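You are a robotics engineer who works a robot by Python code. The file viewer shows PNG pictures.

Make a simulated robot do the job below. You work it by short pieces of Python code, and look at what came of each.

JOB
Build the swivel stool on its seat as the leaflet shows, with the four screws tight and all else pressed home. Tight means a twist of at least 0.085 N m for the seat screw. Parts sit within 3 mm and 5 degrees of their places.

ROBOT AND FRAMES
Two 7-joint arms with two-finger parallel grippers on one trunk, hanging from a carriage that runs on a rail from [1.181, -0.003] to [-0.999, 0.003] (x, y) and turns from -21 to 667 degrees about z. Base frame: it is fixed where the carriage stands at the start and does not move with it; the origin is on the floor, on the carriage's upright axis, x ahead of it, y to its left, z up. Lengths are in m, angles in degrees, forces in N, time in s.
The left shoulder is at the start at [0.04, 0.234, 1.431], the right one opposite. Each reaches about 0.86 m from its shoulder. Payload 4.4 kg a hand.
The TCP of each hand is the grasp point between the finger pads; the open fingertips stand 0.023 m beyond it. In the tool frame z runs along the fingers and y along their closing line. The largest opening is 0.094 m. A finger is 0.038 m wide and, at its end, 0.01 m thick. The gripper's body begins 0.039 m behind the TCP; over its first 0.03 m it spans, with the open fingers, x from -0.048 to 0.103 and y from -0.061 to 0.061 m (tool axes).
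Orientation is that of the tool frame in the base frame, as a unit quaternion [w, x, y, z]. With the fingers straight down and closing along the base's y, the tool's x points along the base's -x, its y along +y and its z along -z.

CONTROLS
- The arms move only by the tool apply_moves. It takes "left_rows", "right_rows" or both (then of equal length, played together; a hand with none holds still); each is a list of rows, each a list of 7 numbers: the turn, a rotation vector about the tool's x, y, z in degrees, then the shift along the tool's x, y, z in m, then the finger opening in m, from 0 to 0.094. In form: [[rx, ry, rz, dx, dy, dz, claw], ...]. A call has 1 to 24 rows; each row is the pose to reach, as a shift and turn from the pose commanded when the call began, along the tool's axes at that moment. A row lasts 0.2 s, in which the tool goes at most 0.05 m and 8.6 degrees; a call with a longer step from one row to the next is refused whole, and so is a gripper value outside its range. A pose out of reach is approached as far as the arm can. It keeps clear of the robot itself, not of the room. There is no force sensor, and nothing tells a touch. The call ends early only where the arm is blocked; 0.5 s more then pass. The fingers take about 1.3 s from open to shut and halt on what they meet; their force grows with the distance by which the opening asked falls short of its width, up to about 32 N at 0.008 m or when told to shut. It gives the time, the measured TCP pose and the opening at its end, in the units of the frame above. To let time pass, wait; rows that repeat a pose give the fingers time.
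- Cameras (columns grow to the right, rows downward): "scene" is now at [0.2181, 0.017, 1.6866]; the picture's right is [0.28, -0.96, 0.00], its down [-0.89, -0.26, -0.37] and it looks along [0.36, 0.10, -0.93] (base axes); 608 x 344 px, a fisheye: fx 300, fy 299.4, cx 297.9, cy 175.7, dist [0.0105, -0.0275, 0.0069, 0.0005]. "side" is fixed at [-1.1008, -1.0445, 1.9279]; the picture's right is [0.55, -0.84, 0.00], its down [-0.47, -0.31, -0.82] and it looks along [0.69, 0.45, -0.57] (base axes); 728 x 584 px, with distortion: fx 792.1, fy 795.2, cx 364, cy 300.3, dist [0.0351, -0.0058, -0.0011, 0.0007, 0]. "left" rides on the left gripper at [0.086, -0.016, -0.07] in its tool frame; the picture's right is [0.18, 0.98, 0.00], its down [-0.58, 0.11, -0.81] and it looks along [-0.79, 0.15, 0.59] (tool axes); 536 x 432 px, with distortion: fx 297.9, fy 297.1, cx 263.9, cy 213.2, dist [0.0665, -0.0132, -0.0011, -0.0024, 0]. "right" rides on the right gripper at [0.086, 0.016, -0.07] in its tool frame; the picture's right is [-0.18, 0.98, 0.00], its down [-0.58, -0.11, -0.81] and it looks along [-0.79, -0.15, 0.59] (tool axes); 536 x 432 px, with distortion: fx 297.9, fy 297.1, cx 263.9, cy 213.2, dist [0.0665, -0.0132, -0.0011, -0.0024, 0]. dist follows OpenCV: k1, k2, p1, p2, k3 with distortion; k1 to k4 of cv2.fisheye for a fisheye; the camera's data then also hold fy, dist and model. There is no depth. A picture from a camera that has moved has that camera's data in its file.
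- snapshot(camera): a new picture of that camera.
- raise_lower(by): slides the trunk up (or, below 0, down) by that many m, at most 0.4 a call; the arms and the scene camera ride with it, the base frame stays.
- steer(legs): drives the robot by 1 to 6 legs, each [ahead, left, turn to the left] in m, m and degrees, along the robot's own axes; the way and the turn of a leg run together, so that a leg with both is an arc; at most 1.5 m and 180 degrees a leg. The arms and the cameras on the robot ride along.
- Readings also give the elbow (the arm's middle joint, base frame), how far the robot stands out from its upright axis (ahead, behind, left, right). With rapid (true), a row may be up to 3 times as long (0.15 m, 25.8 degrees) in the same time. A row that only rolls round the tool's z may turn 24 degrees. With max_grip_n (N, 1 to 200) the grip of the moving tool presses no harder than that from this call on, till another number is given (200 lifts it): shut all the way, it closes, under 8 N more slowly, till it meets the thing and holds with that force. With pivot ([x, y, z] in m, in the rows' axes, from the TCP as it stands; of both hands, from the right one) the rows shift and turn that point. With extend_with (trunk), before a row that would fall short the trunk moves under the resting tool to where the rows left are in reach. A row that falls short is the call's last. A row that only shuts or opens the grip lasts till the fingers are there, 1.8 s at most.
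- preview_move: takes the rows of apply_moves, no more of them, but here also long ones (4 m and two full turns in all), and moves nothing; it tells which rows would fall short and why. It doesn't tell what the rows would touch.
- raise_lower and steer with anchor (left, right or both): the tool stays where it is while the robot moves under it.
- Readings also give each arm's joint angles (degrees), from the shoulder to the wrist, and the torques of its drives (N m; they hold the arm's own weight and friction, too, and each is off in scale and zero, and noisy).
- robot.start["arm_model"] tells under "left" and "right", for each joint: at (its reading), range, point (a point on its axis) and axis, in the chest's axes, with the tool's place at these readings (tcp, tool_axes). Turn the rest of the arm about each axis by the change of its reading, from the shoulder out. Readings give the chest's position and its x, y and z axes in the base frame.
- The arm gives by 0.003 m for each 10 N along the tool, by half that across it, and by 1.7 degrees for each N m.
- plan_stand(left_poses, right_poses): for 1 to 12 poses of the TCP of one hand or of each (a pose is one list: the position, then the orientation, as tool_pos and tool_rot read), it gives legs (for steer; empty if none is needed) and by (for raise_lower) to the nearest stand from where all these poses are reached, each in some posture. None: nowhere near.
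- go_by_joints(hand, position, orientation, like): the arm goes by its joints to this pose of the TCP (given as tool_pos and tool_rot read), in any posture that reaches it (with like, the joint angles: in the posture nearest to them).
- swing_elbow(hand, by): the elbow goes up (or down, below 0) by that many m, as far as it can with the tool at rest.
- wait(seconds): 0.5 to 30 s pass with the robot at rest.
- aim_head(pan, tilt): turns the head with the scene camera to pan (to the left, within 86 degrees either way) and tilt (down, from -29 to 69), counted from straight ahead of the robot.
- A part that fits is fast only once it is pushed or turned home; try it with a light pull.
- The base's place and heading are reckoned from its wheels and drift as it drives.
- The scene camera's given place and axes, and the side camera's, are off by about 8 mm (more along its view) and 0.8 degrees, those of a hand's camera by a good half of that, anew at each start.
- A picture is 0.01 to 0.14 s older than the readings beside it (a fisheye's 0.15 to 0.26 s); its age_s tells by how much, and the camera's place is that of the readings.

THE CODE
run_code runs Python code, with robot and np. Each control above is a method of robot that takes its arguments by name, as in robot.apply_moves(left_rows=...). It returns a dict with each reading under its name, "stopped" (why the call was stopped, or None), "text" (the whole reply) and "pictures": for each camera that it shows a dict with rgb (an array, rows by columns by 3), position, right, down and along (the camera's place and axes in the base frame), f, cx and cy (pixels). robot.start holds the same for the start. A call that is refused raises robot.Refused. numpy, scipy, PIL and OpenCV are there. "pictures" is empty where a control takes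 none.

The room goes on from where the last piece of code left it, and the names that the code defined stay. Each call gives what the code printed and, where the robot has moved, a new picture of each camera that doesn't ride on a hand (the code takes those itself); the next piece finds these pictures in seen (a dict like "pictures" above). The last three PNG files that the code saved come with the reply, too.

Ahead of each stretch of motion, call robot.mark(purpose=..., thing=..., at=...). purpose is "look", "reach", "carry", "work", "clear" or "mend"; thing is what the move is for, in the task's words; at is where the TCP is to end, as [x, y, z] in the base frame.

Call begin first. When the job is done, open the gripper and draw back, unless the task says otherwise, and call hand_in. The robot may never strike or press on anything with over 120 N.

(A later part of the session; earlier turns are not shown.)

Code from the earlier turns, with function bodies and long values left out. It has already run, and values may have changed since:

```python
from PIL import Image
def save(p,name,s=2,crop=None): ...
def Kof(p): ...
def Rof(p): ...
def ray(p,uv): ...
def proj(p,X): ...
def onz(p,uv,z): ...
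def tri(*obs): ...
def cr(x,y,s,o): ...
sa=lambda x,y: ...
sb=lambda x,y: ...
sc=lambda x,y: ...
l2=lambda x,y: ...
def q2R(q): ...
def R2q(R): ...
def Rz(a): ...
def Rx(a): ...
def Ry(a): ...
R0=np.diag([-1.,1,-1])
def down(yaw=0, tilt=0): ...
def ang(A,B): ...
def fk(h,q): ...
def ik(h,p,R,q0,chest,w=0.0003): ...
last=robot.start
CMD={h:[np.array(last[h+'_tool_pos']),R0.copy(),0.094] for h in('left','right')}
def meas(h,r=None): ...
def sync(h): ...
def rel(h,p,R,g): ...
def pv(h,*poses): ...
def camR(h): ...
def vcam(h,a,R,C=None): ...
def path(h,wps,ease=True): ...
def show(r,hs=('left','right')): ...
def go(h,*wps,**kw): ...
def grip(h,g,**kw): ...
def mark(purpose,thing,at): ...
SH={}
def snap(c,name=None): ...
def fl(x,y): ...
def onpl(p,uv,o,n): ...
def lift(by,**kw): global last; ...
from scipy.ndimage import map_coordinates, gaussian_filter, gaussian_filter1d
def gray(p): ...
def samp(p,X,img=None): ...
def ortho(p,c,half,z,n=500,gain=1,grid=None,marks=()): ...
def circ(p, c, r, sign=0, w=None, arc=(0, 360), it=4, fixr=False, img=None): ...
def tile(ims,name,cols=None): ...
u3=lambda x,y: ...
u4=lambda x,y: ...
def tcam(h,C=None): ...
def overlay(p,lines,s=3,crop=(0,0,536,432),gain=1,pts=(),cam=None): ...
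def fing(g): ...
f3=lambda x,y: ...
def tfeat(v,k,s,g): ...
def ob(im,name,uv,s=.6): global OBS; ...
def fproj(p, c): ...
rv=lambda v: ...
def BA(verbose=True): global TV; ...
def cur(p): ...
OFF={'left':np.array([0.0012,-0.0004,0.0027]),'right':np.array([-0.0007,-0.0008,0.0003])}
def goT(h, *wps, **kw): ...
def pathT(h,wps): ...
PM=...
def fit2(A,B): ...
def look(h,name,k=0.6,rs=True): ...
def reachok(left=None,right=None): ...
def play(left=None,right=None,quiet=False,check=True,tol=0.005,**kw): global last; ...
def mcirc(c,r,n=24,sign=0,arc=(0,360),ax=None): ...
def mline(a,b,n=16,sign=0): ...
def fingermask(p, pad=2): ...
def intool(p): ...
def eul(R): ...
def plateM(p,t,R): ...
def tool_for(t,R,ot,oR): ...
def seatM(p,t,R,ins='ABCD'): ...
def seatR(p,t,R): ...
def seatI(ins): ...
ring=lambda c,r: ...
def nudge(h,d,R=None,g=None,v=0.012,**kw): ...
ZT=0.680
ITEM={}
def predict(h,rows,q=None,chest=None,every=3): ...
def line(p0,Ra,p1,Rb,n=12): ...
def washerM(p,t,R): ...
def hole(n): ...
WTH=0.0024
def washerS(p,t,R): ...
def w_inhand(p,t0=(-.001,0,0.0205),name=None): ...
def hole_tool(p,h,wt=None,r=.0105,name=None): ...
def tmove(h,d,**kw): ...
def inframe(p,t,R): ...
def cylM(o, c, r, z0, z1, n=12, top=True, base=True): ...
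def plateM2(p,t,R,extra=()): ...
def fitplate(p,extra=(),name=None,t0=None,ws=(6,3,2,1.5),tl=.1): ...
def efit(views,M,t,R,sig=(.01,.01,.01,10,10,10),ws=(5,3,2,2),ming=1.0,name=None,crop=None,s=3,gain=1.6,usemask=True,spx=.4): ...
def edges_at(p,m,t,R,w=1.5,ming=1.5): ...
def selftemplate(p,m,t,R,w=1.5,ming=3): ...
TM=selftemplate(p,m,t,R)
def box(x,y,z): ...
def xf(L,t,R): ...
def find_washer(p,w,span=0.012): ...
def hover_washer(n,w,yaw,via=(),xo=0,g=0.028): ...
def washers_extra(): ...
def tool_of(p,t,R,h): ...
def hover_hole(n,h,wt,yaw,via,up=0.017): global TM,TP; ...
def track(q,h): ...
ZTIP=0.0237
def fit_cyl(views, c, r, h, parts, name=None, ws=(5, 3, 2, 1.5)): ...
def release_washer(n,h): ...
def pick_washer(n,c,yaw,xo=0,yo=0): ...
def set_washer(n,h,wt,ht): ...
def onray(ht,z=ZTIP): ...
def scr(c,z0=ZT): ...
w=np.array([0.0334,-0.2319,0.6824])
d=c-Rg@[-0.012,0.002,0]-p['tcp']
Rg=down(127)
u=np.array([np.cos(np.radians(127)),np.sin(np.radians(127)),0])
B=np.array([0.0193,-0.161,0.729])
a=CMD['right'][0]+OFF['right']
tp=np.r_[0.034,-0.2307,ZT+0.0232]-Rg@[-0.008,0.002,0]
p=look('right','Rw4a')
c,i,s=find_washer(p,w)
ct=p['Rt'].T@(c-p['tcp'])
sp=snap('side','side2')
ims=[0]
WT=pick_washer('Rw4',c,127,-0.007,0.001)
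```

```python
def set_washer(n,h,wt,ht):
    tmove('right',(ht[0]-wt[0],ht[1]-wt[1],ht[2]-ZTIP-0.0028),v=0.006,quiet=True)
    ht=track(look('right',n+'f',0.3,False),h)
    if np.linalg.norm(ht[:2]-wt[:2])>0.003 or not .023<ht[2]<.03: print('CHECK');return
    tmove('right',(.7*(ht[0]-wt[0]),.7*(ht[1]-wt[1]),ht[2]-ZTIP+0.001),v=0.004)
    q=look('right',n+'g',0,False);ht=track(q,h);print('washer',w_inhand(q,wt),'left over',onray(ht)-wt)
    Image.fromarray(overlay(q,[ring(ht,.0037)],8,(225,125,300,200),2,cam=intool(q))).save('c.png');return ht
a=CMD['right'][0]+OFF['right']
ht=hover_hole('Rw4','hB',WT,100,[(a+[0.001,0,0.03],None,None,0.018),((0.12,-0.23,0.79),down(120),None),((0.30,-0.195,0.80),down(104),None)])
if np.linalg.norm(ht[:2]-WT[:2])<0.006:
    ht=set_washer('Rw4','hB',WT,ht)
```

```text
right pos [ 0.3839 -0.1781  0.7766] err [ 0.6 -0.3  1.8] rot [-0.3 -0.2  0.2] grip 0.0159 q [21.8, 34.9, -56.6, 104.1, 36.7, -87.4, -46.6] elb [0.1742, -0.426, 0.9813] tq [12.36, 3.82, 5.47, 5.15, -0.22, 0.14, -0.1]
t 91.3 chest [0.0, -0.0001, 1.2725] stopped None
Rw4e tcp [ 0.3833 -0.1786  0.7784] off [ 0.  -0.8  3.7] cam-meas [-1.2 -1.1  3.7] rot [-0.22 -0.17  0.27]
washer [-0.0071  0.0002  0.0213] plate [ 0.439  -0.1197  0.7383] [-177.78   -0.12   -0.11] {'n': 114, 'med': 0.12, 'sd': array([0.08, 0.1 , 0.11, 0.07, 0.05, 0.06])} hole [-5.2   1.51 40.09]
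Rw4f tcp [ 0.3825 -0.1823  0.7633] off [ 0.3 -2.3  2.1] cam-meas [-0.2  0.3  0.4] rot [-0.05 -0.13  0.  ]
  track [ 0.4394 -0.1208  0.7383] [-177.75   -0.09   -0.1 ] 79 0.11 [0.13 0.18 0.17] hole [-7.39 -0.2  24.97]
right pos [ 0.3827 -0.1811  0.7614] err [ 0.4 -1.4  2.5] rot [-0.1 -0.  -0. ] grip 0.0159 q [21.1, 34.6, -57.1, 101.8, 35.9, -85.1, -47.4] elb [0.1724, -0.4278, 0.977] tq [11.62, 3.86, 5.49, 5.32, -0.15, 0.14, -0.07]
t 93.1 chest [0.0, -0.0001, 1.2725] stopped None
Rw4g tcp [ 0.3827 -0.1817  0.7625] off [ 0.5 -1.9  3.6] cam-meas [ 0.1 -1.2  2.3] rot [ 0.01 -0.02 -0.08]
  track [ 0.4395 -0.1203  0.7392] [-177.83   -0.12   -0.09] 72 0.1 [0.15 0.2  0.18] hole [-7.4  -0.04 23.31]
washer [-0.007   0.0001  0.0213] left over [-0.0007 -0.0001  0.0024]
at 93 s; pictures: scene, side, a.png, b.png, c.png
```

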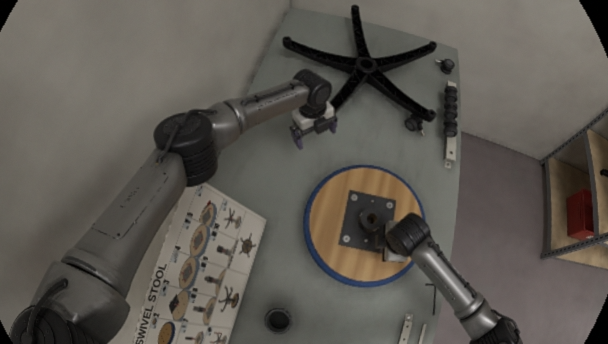

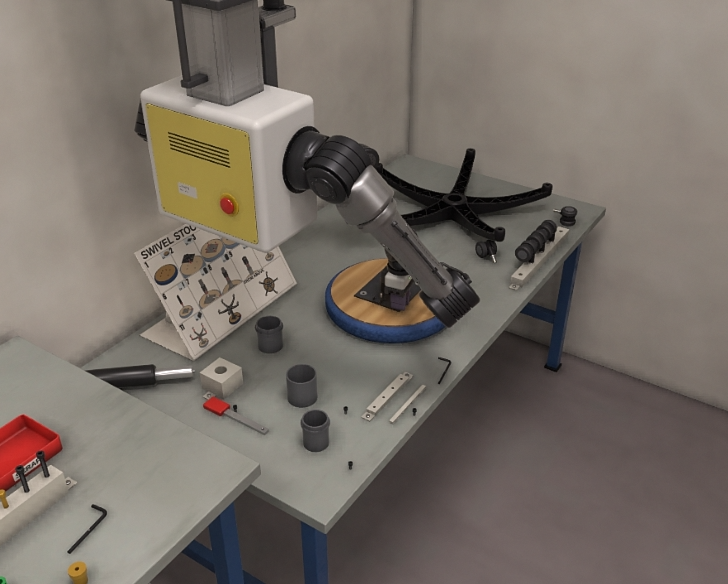

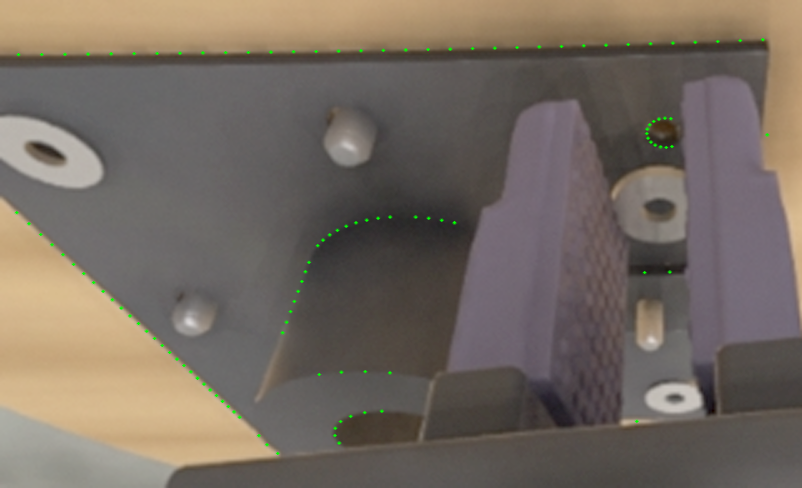

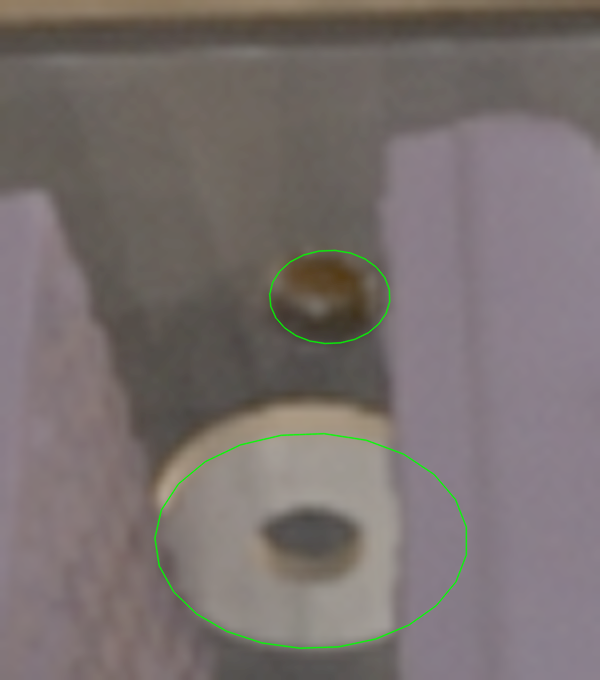

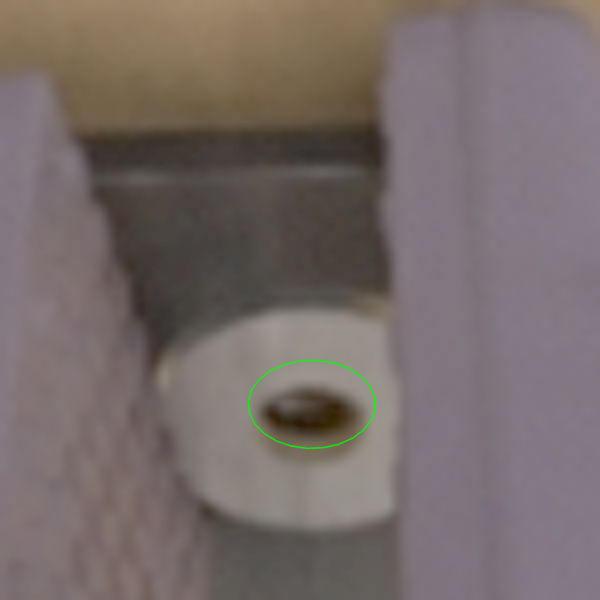

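```python
tmove('right',(-0.0006,0,-0.0004),v=0.002,quiet=True)
im=release_washer('Rw4','hB');Image.fromarray(im).save('b.png')
# screw shape from the close pictures
def screwM(p,t,R,L=.012,Hh=.006,rh=.005,rs=.003,ch=.0006,head=True):
    # origin at the tip, z up; outline only
    o=R.T@(p['position']-t);a=np.degrees(np.arctan2(o[1],o[0]));m=[]
    D=np.linalg.norm(o[:2])
    for s in(1,-1):
        b=np.degrees(np.arccos(rs/D));e=rs*np.array([np.cos(np.radians(a+s*b)),np.sin(np.radians(a+s*b))]);m.append(mline((*e,.001),(*e,L-.005),7))
        b=np.degrees(np.arccos(rh/D));e=rh*np.array([np.cos(np.radians(a+s*b)),np.sin(np.radians(a+s*b))])
        if head: m.append(mline((*e,L),(*e,L+Hh-.0005),5));m.append(mcirc((0,0,L),rh,4,arc=(a+s*50,a+s*90)))
    m.append(mcirc((0,0,ch),rs,9,arc=(a-70,a+85)))
    if head: m.append(mcirc((0,0,L+Hh-.0003),rh-.0001,14,arc=(a+100,a+270)))
    return np.concatenate(m)
ims=[]
for n in('Rw4a','Rw4b'):
    q=cur(SH[n]);t,R,i=efit([q],screwM,(0.0155,-0.2608,ZT+.0005),np.eye(3),sig=(.003,.003,.003,.01,.01,.01),ws=(4,2,1.5),usemask=False);print(t,i)
    u=proj(q,t+[0,0,.009]);c=(int(u[0])-25,int(u[1])-28,int(u[0])+25,int(u[1])+28)
    ims.append(overlay(q,[ring(t+[0,0,.0006],.003),ring(t+[0,0,.012],.005),ring(t+[0,0,.018],.005)],12,c,1.5))
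tile(ims,'a.png')
```

```text
Rw4h tcp [ 0.3831 -0.1802  0.7863] off [ 0.9 -1.   3. ] cam-meas [ 1.6 -1.8  0.5] rot [-0.08 -0.16 -0.5 ]
washer off hole [-0.3  -0.23  2.4 ] 0.2 plate [ 0.4394 -0.1202  0.7386]
[ 0.0145 -0.2611  0.6797] {'n': 55, 'med': 0.11, 'sd': array([0.28, 0.26, 0.45, 0.01, 0.01, 0.01])}
[ 0.0152 -0.2605  0.6796] {'n': 55, 'med': 0.19, 'sd': array([0.27, 0.24, 0.33, 0.01, 0.01, 0.01])}
at 95 s; pictures: scene, side, b.png, a.png
```

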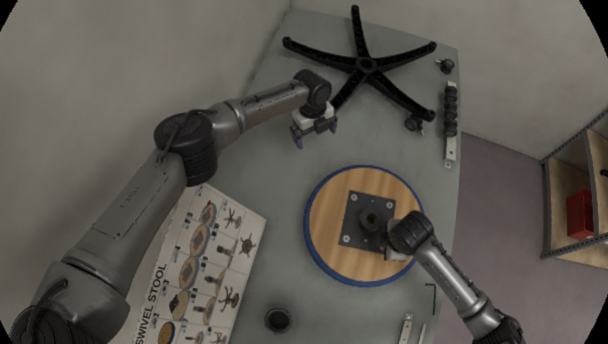

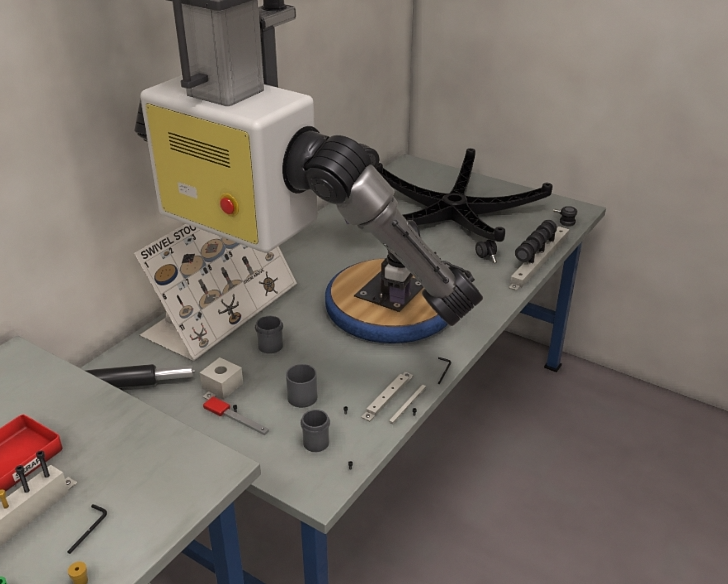

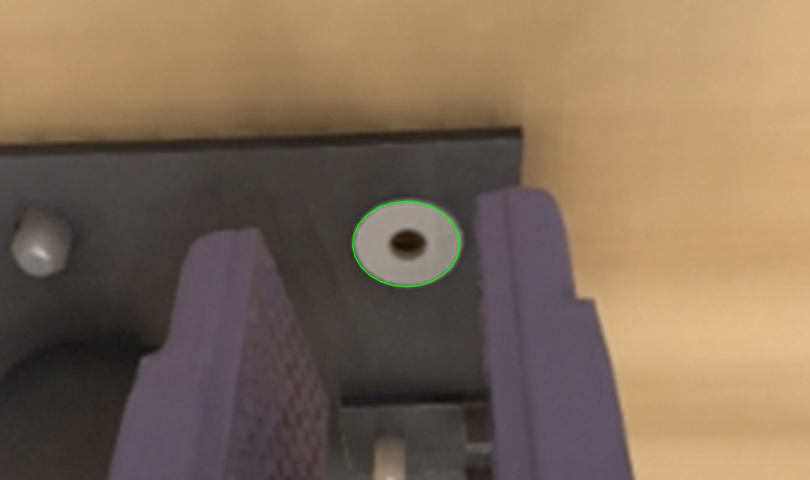

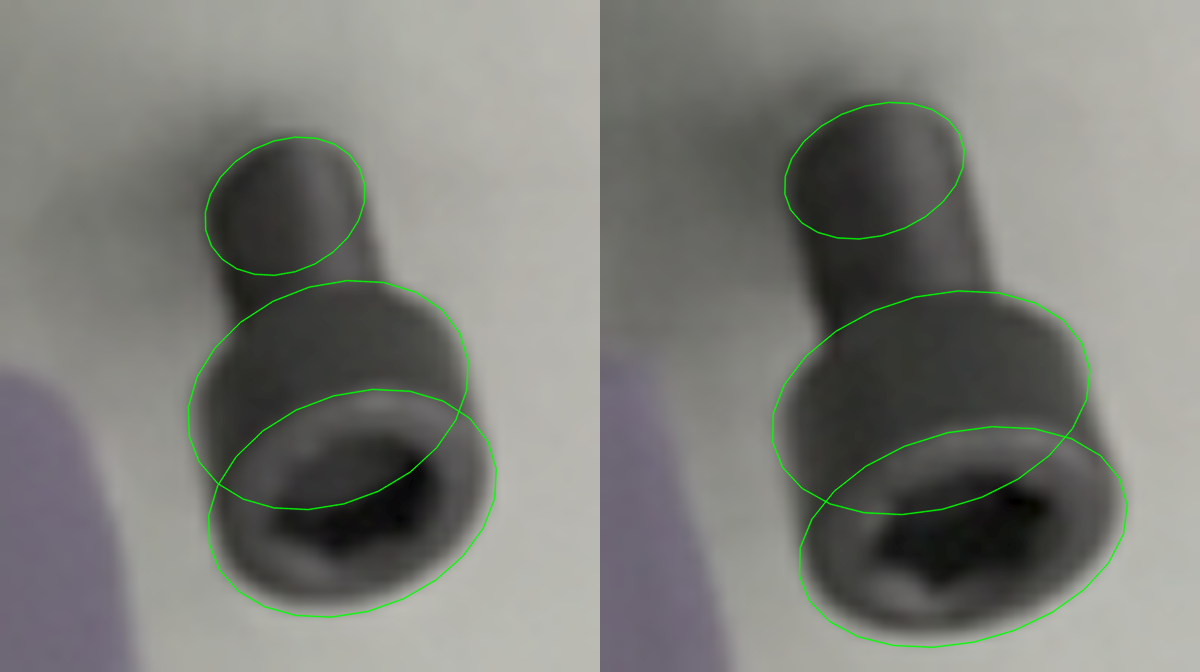

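```python
def screwM2(p,t,R): return screwM(p,t,R,Hh=.0058)
def find_screw(p,s,span=0.008,z=ZT):
    p=cur(p);g=np.arange(-span,span+1e-9,.0005);C=np.stack(np.meshgrid(g,g),-1).reshape(-1,2);C=np.c_[C+s[:2],np.full(len(C),z)]
    m=screwM2(p,np.r_[s[:2],z],np.eye(3))[:,:3];ax=np.c_[0*m[:,:2],m[:,2].clip(.003,.016)];d=m-ax;d/=np.linalg.norm(d,axis=1)[:,None]
    img=gaussian_filter(gray(p),.5).astype(np.float32)
    sc=(samp(p,C[:,None,:]+(m+.0008*d)[None],img)-samp(p,C[:,None,:]+(m-.0008*d)[None],img)).clip(-20,35).mean(1)
    t,R,i=efit([p],screwM2,C[sc.argmax()],np.eye(3),sig=(.002,.002,.0004,.01,.01,.01),ws=(2,1.5,1));return t,i,round(float(sc.max()),1)
def scr3(t): return [ring(t+[0,0,.0006],.003),ring(t+[0,0,.012],.005),ring(t+[0,0,.0178],.005)]
def zoom(p,X,lines=(),r=30,s=10,gain=1.4,cam=None):
    cam=cam or cur(p);u=proj(cam,X);H,W=p['rgb'].shape[:2];x0=int(np.clip(u[0]-r,0,W-2*r));y0=int(np.clip(u[1]-r,0,H-2*r))
    return overlay(p,lines,s,(x0,y0,x0+2*r,y0+2*r),gain,cam=cam)
def hover_screw(n,s,yaw,via=(),dry=False):
    Rg=down(yaw);tp=np.r_[s[:2],ZT+0.0232+0.0132]
    rows=pathT('right',list(via)+[(tp+[0,0,0.04],Rg,0.024),(tp+[0,0,0.014],None,None,0.018)])
    if dry: predict('right',rows,every=4);print(reachok(None,rows));return
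    mark('reach','seat screw',tp);play(None,rows)
    p=look('right',n+'a');t,i,sc=find_screw(p,s);ct=p['Rt'].T@(t-p['tcp']);print('screw',t,i,sc,'in tool',np.round(ct*1e3,1))
    Image.fromarray(zoom(p,t+[0,0,.009],scr3(t),50,7)).save('a.png');return t,ct,sc
s=ITEM['s3']
t,ct,sc=hover_screw('Rs1',s,100,[((0.36,-0.21,0.80),None,None),((0.16,-0.36,0.79),None,None)])
```

```text
right pos [ 0.0996 -0.3951  0.7293] err [-1.  -2.1  1.8] rot [0.2 0.3 0.1] grip 0.0238 q [-17.6, 73.6, -58.7, 117.7, 18.2, -45.1, -31.9] elb [0.0146, -0.5868, 1.1446] tq [1.17, 13.63, 2.28, 4.17, -0.12, -0.01, -0.07]
t 97.9 chest [-0.0001, -0.0, 1.2725] stopped None
Rs1a tcp [ 0.1002 -0.3957  0.73  ] off [-0.3 -2.7  2.5] cam-meas [ 1.3 -1.2  1.4] rot [0.17 0.23 0.17]
screw [ 0.0981 -0.3964  0.6797] {'n': 55, 'med': 0.19, 'sd': array([0.04, 0.28, 0.32, 0.01, 0.01, 0.01])} 34.0 in tool [ 0.5  2.  50.3]
at 98 s; pictures: scene, side, a.png
```

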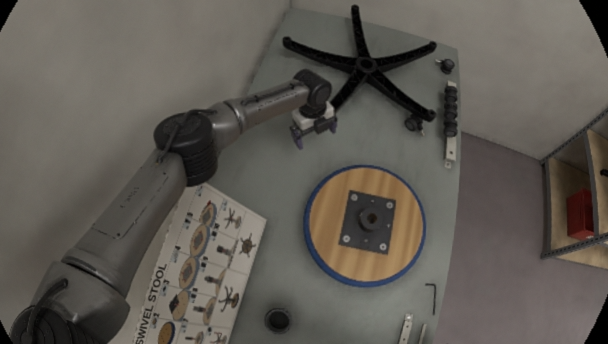

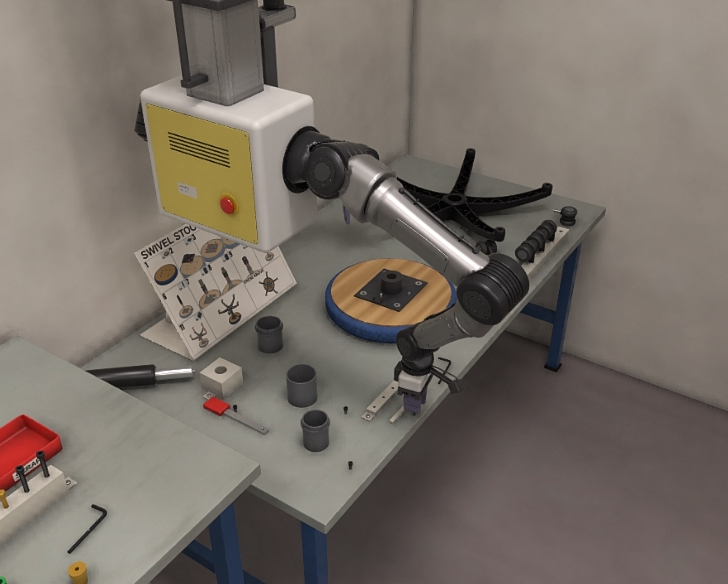

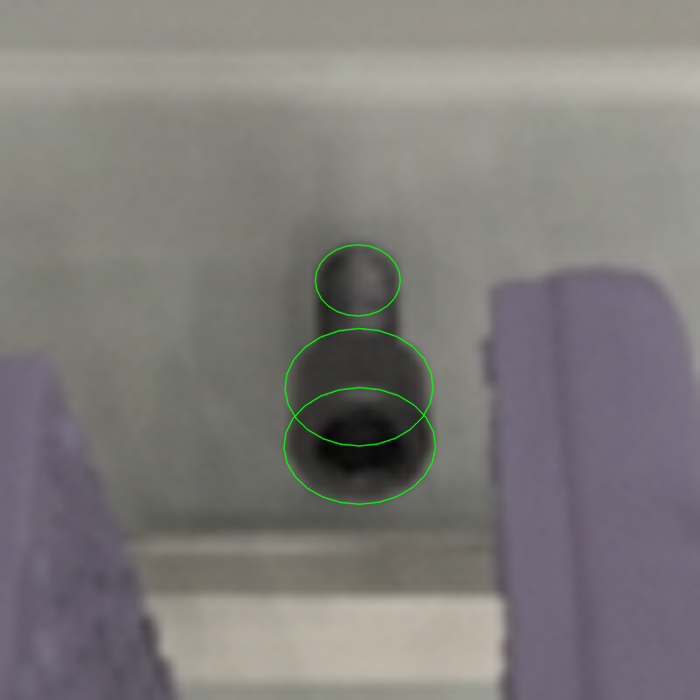

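```python
ZS=0.0367
def pick_screw(n,t,ct):
    tmove('right',(ct[0],ct[1],ct[2]-ZS),v=0.005,quiet=True)
    p=look('right',n+'b',.4,False);t,i,sc=find_screw(p,t,.004);ct=p['Rt'].T@(t-p['tcp']);print('screw',t,i,sc,'in tool',np.round(ct*1e3,1))
    if sc<15 or np.linalg.norm(ct[:2])>.003 or abs(ct[2]-ZS)>.003: Image.fromarray(zoom(p,t+[0,0,.009],scr3(t),50,7)).save('a.png');print('CHECK');return
    if abs(ct[1])>.0006 or abs(ct[0])>.0009 or abs(ct[2]-ZS)>.001:
        tmove('right',(ct[0],ct[1],ct[2]-ZS),v=0.003,quiet=True)
        p=look('right',n+'b',.3,False);t,i,sc=find_screw(p,t,.004);ct=p['Rt'].T@(t-p['tcp']);print('screw',t,i,sc,'in tool',np.round(ct*1e3,1))
    grip('right',0.0,max_grip_n=200);q=look('right',n+'c',0,False)
    st=np.array([ct[0],0,ct[2]]);L=[[R0@x+st for x in l] for l in scr3(np.zeros(3))]
    tile([zoom(p,t+[0,0,.009],scr3(t),32,10),zoom(q,st-[0,0,.009],L,32,10,cam=intool(q))],'a.png');return st
ST=pick_screw('Rs1',t,ct)
```

```text
Rs1b tcp [ 0.0998 -0.3961  0.7167] off [ 1.2 -2.2  2.7] cam-meas [-0.1 -0.9  0.5] rot [-0.16  0.07  0.09]
screw [ 0.0985 -0.3958  0.6799] {'n': 40, 'med': 0.1, 'sd': array([0.04, 0.31, 0.32, 0.01, 0.01, 0.01])} 19.9 in tool [-0.5  1.1 36.8]
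Rs1b tcp [ 0.0985 -0.3945  0.7166] off [ 1.  -1.   2.8] cam-meas [ 0.4 -0.9  2.1] rot [-0.05 -0.01  0.06]
screw [ 0.0982 -0.3949  0.6799] {'n': 42, 'med': 0.06, 'sd': array([0.04, 0.3 , 0.31, 0.01, 0.01, 0.01])} 21.4 in tool [ 0.4  0.2 36.7]
right pos [ 0.0982 -0.394   0.7155] err [ 0.7 -0.5  1.6] rot [-0.  -0.1 -0. ] grip 0.009 q [-17.4, 71.9, -59.0, 115.3, 17.9, -44.3, -32.6] elb [0.0119, -0.5824, 1.1321] tq [0.56, 13.43, 2.19, 3.82, -0.11, 0.07, -0.03]
t 100.6 chest [0.0, -0.0001, 1.2725] stopped None
Rs1c tcp [ 0.0984 -0.3944  0.7166] off [ 0.9 -0.9  2.7] cam-meas [ 0.4 -0.9  2.2] rot [-0.05 -0.01  0.06]
at 101 s; pictures: scene, side, a.png
```

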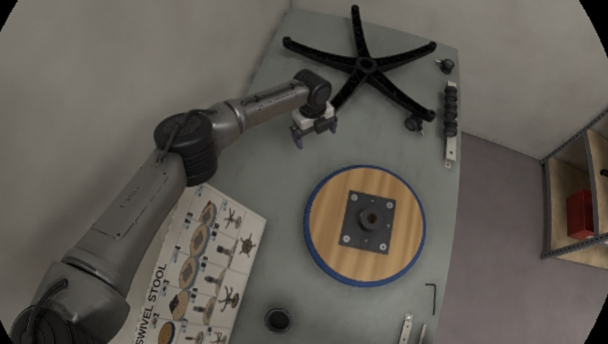

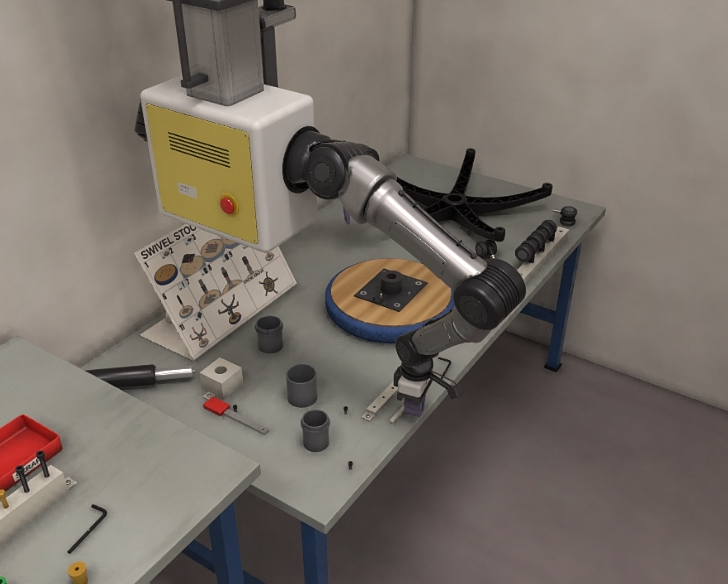

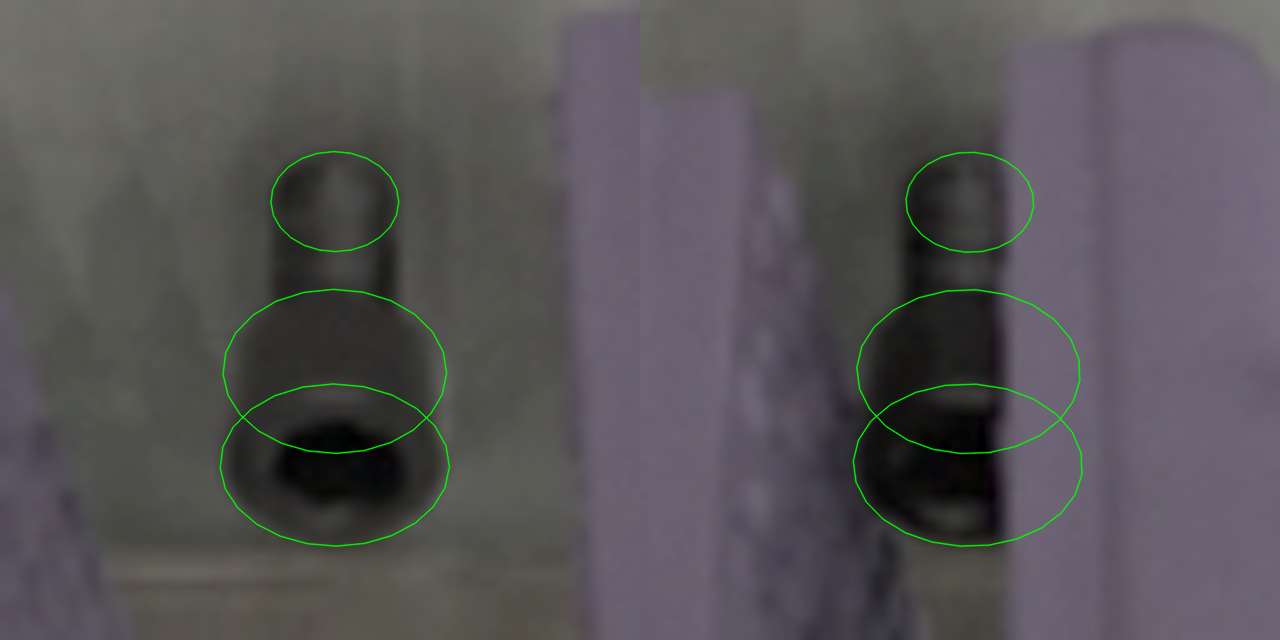

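```python
PL=np.array([0.4399,-0.119,0.7377]);PY=-177.8
def screw_inhand(p,st,name=None,tilt=3):
    q=intool(p)
    def M(pp,t,R):
        m=screwM2(pp,t,R);X=m[:,:3]@R.T+t;o=pp['position']
        k=np.ones(len(m),bool)   # hidden behind the near finger
        for x in(.019,.012,.006):
            Y=X+(o-X)*((x-X[:,0])/(o[0]-X[:,0]))[:,None];k&=~((Y[:,1]>.0036)&(Y[:,2]<.0245))
        return m[k&~((np.abs(X[:,1])>.0042)&(X[:,2]<.0245))]
    t,R,i=efit([q],M,st,R0,sig=(.001,.0005,.0001,1,tilt,.01),ws=(2,1.5,1),usemask=False,ming=2,name=name,s=12);return t,R,i
def screw_hover(n,h,st,yaw,via,up=0.008,dry=False):
    global TM,TP,WOFF
    Rg=down(yaw);tp=hole(h)+[0,0,WTH+up]-Rg@st
    rows=pathT('right',list(via)+[(tp+[0,0,0.022],Rg,None),(tp,None,None,0.012)])
    if dry: predict('right',rows,every=4);print(reachok(None,rows));return
    mark('carry','seat screw',tp-[0,0,up+.005]);play(None,rows)
    p=cur(look('right',n+'e'));ex=washers_extra()+[(p['tcp']+p['Rt']@(st-[0,0,.004]),.005)]
    t,R,i=fitplate(p,ex,'a.png');H=t+R@np.r_[PM[h],0];ht=tool_of(p,t,R,h)
    TM=selftemplate(p,plateM2(p,t,R,ex),t,R);TP=(t,R)
    def WM(pp,tt,RR):
        m=washerM(pp,tt,RR);d=m[:,:3]@RR.T+tt-pp['position'];d/=np.linalg.norm(d,axis=1)[:,None]
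        return m[np.linalg.norm(np.cross(p['tcp']+p['Rt']@(st-[0,0,.003])-pp['position'],d),axis=1)>.0048]
    c,_,iw=efit([p],WM,H+[0,0,WTH],np.eye(3),sig=(.002,.002,.00001,.01,.01,.01),ws=(3,1.5,1));WOFF=p['Rt'].T@(c-H)
    s2,Rs,i2=screw_inhand(p,st)
    print('plate',t,eul(R),i['n'],i['med'],i['sd'][:3],'hole',np.round(ht*1e3,2),'washer off',np.round(WOFF*1e3,2),iw['n']);print('screw',np.round(s2*1e3,2),eul(Rs@R0),i2)
    q=intool(p);tile([zoom(p,st,[],32,10,1.7,q),zoom(p,st,[ring(ht+WOFF,.009),ring(ht+WOFF,.0032)]+[[Rs@x+s2 for x in l] for l in scr3(np.zeros(3))],32,10,1.7,q)],'b.png')
    return ht,s2
a=CMD['right'][0]+OFF['right']
via=[(a+[0,0,0.03],None,None,0.02),((0.20,-0.35,0.80),down(125),None),((0.42,-0.23,0.815),down(175),None)]
screw_hover('Rs1','hC',ST,200,via,dry=True)
```

```text
3 [ -9.  75. -59. 125.  26. -54. -48.] elb [ 0.04 -0.59  1.15] short 0.0
7 [ 14.  62. -60. 122.  41. -73. -86.] elb [ 0.1  -0.55  1.08] short 0.0
11 [  33.   44.  -65.  104.   49.  -82. -120.] elb [ 0.21 -0.48  1.04] short 0.0
15 [  44.   30.  -71.   84.   52.  -80. -149.] elb [ 0.28 -0.4   1.04] short 0.0
17 [  43.   29.  -71.   82.   51.  -78. -150.] elb [ 0.28 -0.39  1.03] short 0.0
(True, 'every row is in reach')
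at 101 s; pictures: scene, side
```

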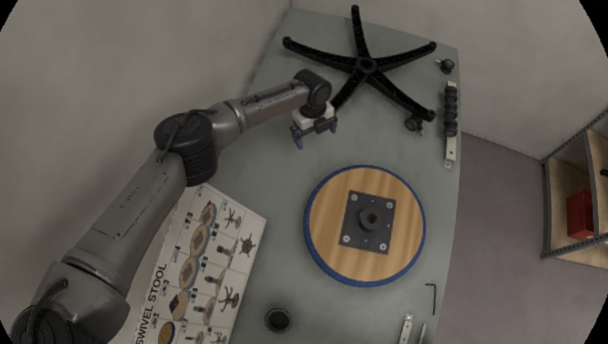

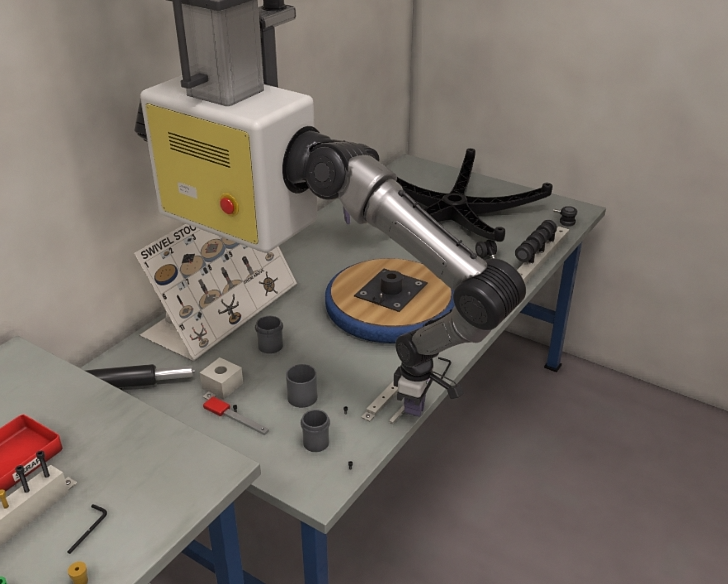

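```python
ht,s2=screw_hover('Rs1','hC',ST,205,via)
print(last['text'].split('right_elbow')[1][:140])
```

```text
right pos [ 0.5014 -0.1669  0.785 ] err [0.5 0.1 2.9] rot [-0.1 -0.2  0.1] grip 0.0089 q [43.9, 29.9, -72.2, 82.5, 51.8, -77.8, -154.6] elb [0.2818, -0.3942, 1.0321] tq [17.92, 2.32, 6.96, 3.84, -0.16, 0.16, -0.04]
t 104.8 chest [0.0, -0.0001, 1.2725] stopped None
Rs1e tcp [ 0.5021 -0.1683  0.786 ] off [ 1.2 -1.3  3.8] cam-meas [ 1.4 -2.7  1.9] rot [-0.06 -0.12  0.06]
plate [ 0.4409 -0.1188  0.7382] [-177.81   -0.13    0.15] 138 0.12 [0.07 0.05 0.06] hole [ 0.52  0.42 47.79] washer off [ 0.06 -0.43 -2.4 ] 33
screw [ 0.57 -0.35 36.72] [0.01 1.5  0.53] {'n': 18, 'med': 0.09, 'sd': array([0.19, 0.1 , 0.1 , 0.66, 0.98, 0.01])}
: [0.2818, -0.3942, 1.0321]
right joints allow a turn about the tool's z of: [310.0, -20.0]
trunk travel left (down, up): [-0.409, 0.361]
ro
at 105 s; pictures: scene, side, a.png, b.png
```

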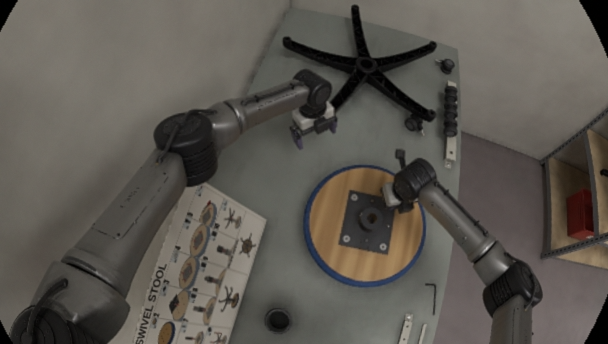

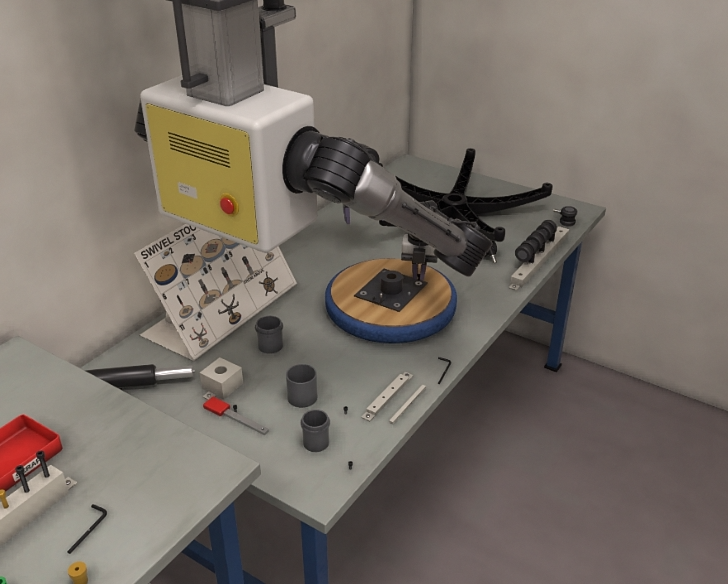

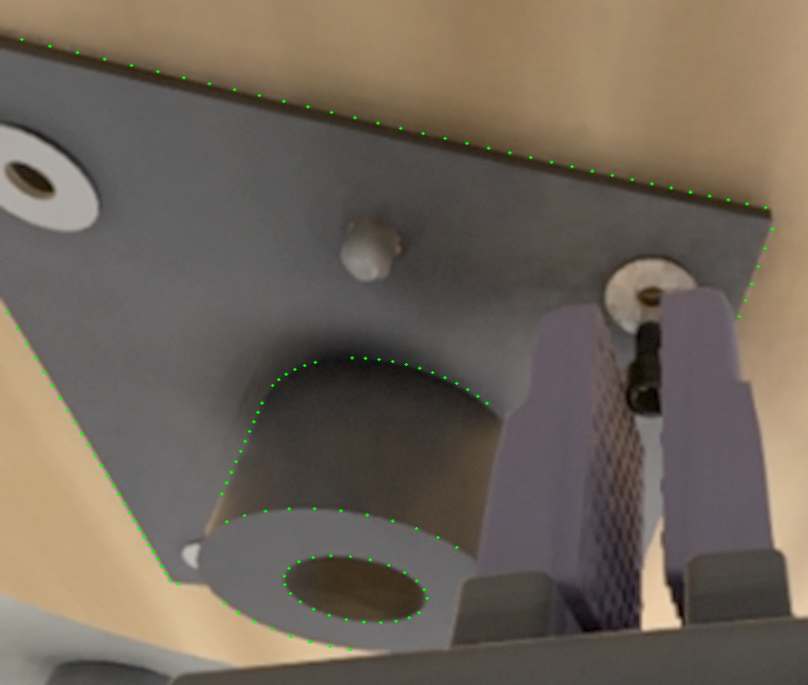

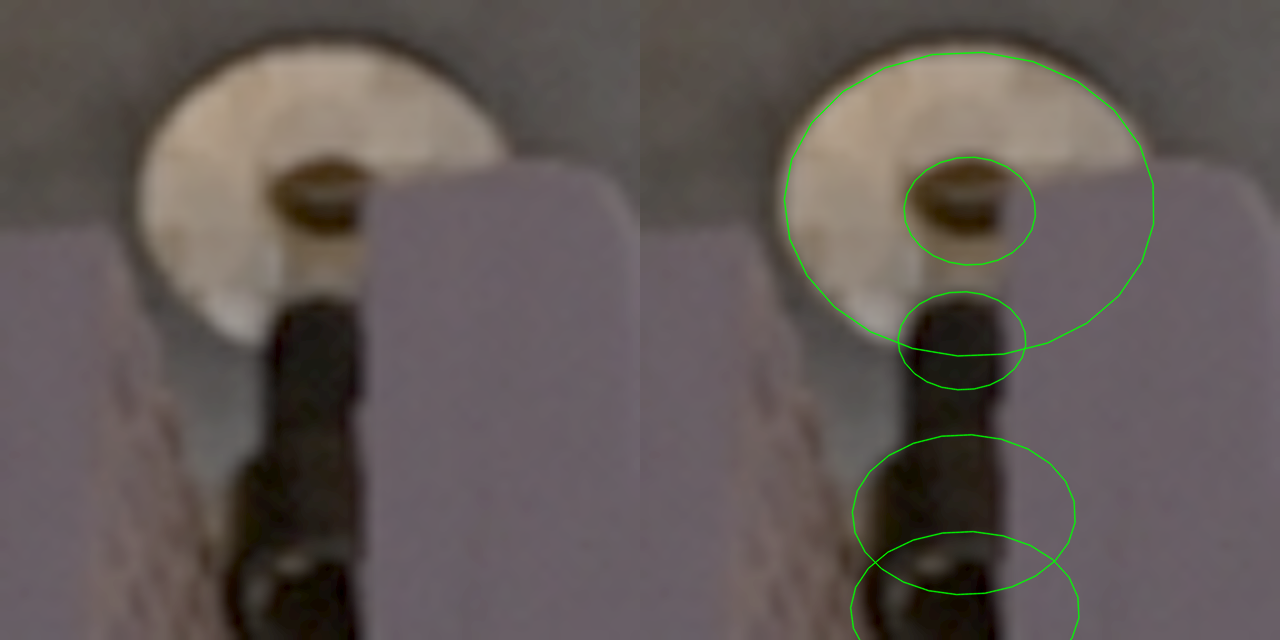

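```python
def insert_screw(n,h,st,ht):
    aim=ht+WOFF*0.6;tmove('right',(aim[0]-st[0],aim[1]-st[1],ht[2]-WTH-st[2]-0.0015),v=0.004,quiet=True)
    p=look('right',n+'f',0.3,False);ht=track(p,h);aim=ht+WOFF*0.6;e=aim[:2]-st[:2];print('tip error',np.round(e*1e3,2),'gap',round((ht[2]-WTH-st[2])*1e3,2))
    if np.linalg.norm(e)>0.0005:
        tmove('right',(.8*e[0],.8*e[1],max(ht[2]-WTH-st[2]-.0008,0)),v=0.003,quiet=True)
        p=look('right',n+'f',0.3,False);ht=track(p,h);aim=ht+WOFF*0.6;e=aim[:2]-st[:2];print('tip error',np.round(e*1e3,2),'gap',round((ht[2]-WTH-st[2])*1e3,2))
        if np.linalg.norm(e)>0.0008: print('CHECK');return
    tmove('right',(0,0,ht[2]+0.003-st[2]+0.0008),v=0.003)
    q=look('right',n+'g',0,False);ht=track(q,h);print('tip below plate top',round((st[2]-ht[2])*1e3,2))
    tile([zoom(p,st,[],32,10,1.7,intool(p)),zoom(q,st,[],32,10,1.7,intool(q))],'a.png');return ht
ST=np.array([0.0005,-0.0001,0.0367])
ht=insert_screw('Rs1','hC',ST,ht)
```

```text
Rs1f tcp [ 0.502  -0.1692  0.7785] off [ 1.  -2.   3.6] cam-meas [-0.4 -1.3  0.6] rot [-0.01 -0.22  0.06]
  track [ 0.4411 -0.1197  0.738 ] [-177.74   -0.12    0.1 ] 128 0.1 [0.07 0.04 0.06] hole [ 0.78  0.55 40.58]
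tip error [0.32 0.39] gap 1.48
Rs1f tcp [ 0.503  -0.17    0.7779] off [ 1.6 -2.6  3.6] cam-meas [ 0.8 -1.2  0.1] rot [-0.08 -0.13  0.05]
  track [ 0.4415 -0.1199  0.7384] [-177.8    -0.18    0.16] 124 0.1 [0.07 0.04 0.06] hole [ 0.52 -0.33 39.49]
tip error [ 0.06 -0.49] gap 0.39
right pos [ 0.5018 -0.1692  0.7715] err [ 0.4 -1.8  3.8] rot [-0.1 -0.2 -0. ] grip 0.0089 q [43.2, 29.0, -72.6, 80.1, 51.3, -76.0, -155.5] elb [0.282, -0.391, 1.032] tq [17.36, 1.98, 6.8, 3.67, -0.15, 0.2, -0.09]
t 107.4 chest [0.0, -0.0001, 1.2725] stopped None
Rs1g tcp [ 0.5022 -0.1696  0.7717] off [ 0.8 -2.3  4.1] cam-meas [ 0.8 -0.9  0.5] rot [ 0.01 -0.22  0.1 ]
  track [ 0.4408 -0.1193  0.7388] [-177.74   -0.14    0.08] 108 0.1 [0.07 0.05 0.07] hole [ 0.76 -0.49 33.  ]
tip below plate top 3.7
at 107 s; pictures: scene, side, a.png
```

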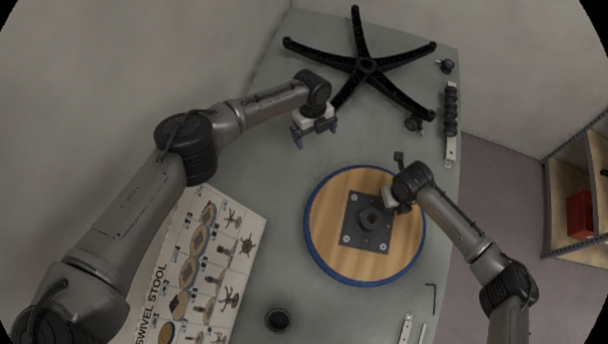

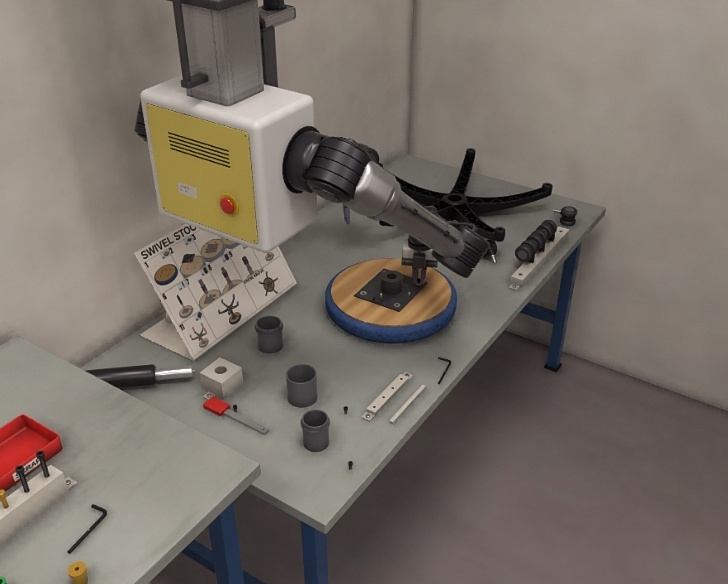

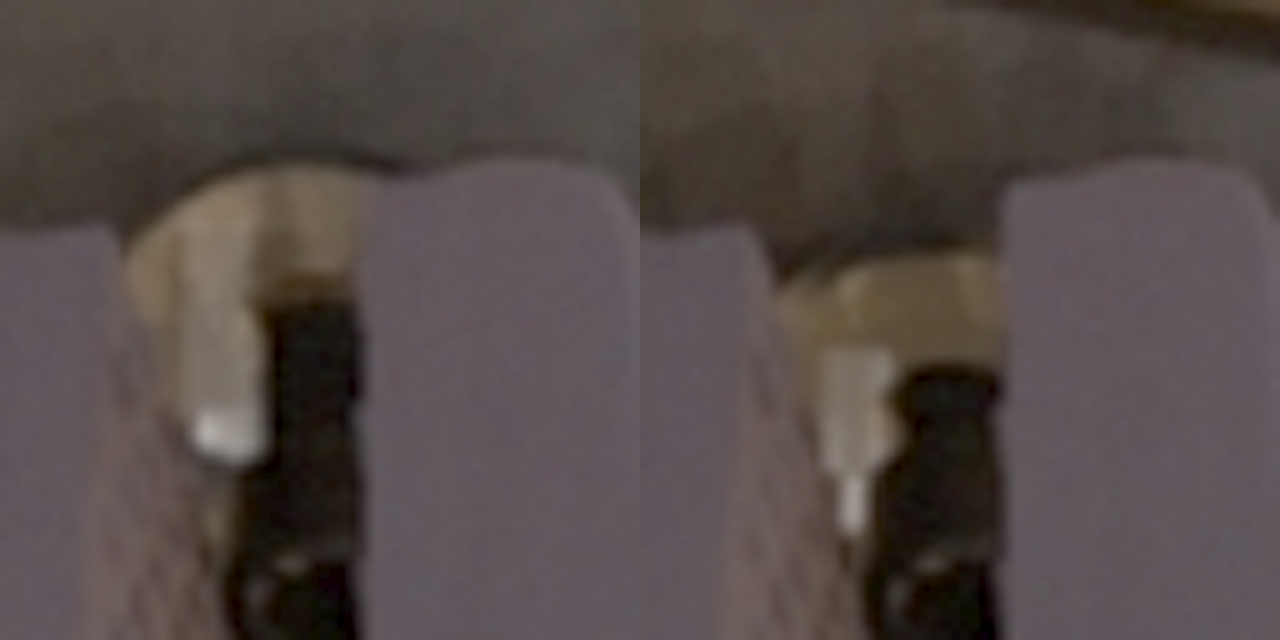

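```python
tmove('right',(0,0,0.0022),v=0.002)
q=look('right','Rs1g2',0,False);ht=track(q,'hC');print('tip below plate top',round((ST[2]-ht[2])*1e3,2))
Image.fromarray(zoom(q,ST-[0,0,.006],[],32,10,1.9,intool(q))).save('a.png')
```

```text
right pos [ 0.5023 -0.1682  0.7683] err [ 0.9 -0.8  2.8] rot [-0.1 -0.2 -0. ] grip 0.0089 q [43.1, 28.8, -72.7, 79.7, 51.1, -75.8, -155.5] elb [0.282, -0.3884, 1.0269] tq [17.35, 2.0, 6.87, 3.41, -0.19, 0.31, -0.09]
t 108.0 chest [-0.0001, -0.0, 1.2725] stopped None
Rs1g2 tcp [ 0.502  -0.1685  0.7689] off [ 0.6 -1.2  3.5] cam-meas [-0.6 -0.7  1.3] rot [-0.09 -0.1   0.16]
  track [ 0.441  -0.1193  0.7383] [-177.7    -0.22    0.06] 106 0.11 [0.07 0.05 0.07] hole [ 0.83  0.62 30.84]
tip below plate top 5.86
at 108 s; pictures: scene, side, a.png
```

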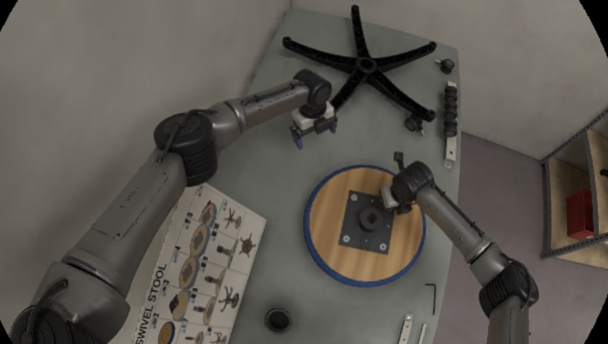

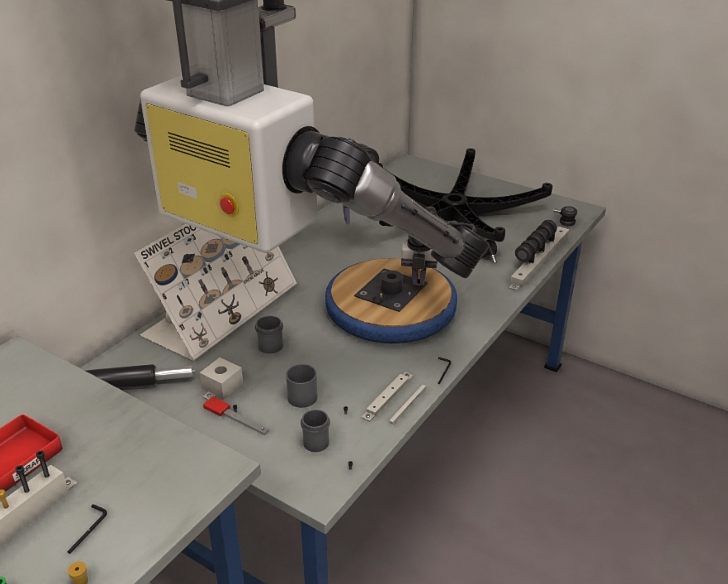

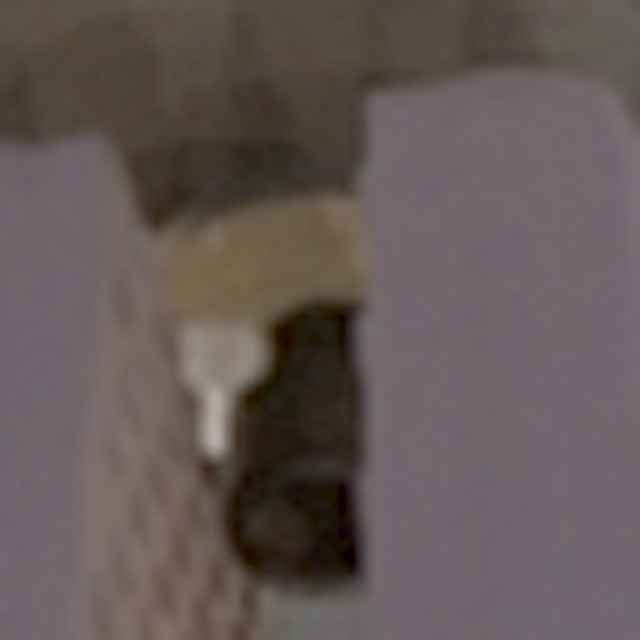

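```python
tmove('right',(0,0,0.002),v=0.002)
q=look('right','Rs1g3',0,False);ht=track(q,'hC');print('tip below plate top',round((ST[2]-ht[2])*1e3,2))
tile([zoom(SH[n],ST-[0,0,.006],[],32,8,1.9,intool(q)) for n in('Rs1g','Rs1g2','Rs1g3')],'a.png')
```

```text
right pos [ 0.5023 -0.1682  0.7683] err [ 0.9 -0.8  4.8] rot [-0.1 -0.2 -0. ] grip 0.0089 q [43.1, 28.8, -72.7, 79.7, 51.1, -75.7, -155.5] elb [0.282, -0.3884, 1.0269] tq [15.86, 2.2, 5.98, 2.16, -0.29, 0.48, -0.11]
t 108.5 chest [0.0, -0.0002, 1.2726] stopped None
Rs1g3 tcp [ 0.502  -0.1685  0.7689] off [ 0.6 -1.2  5.5] cam-meas [-0.6 -0.7  1.3] rot [-0.08 -0.1   0.17]
  track [ 0.441  -0.1192  0.7382] [-177.7    -0.2     0.09] 107 0.1 [0.07 0.05 0.07] hole [ 0.84  0.6  30.83]
tip below plate top 5.87
at 109 s; pictures: scene, side, a.png
```

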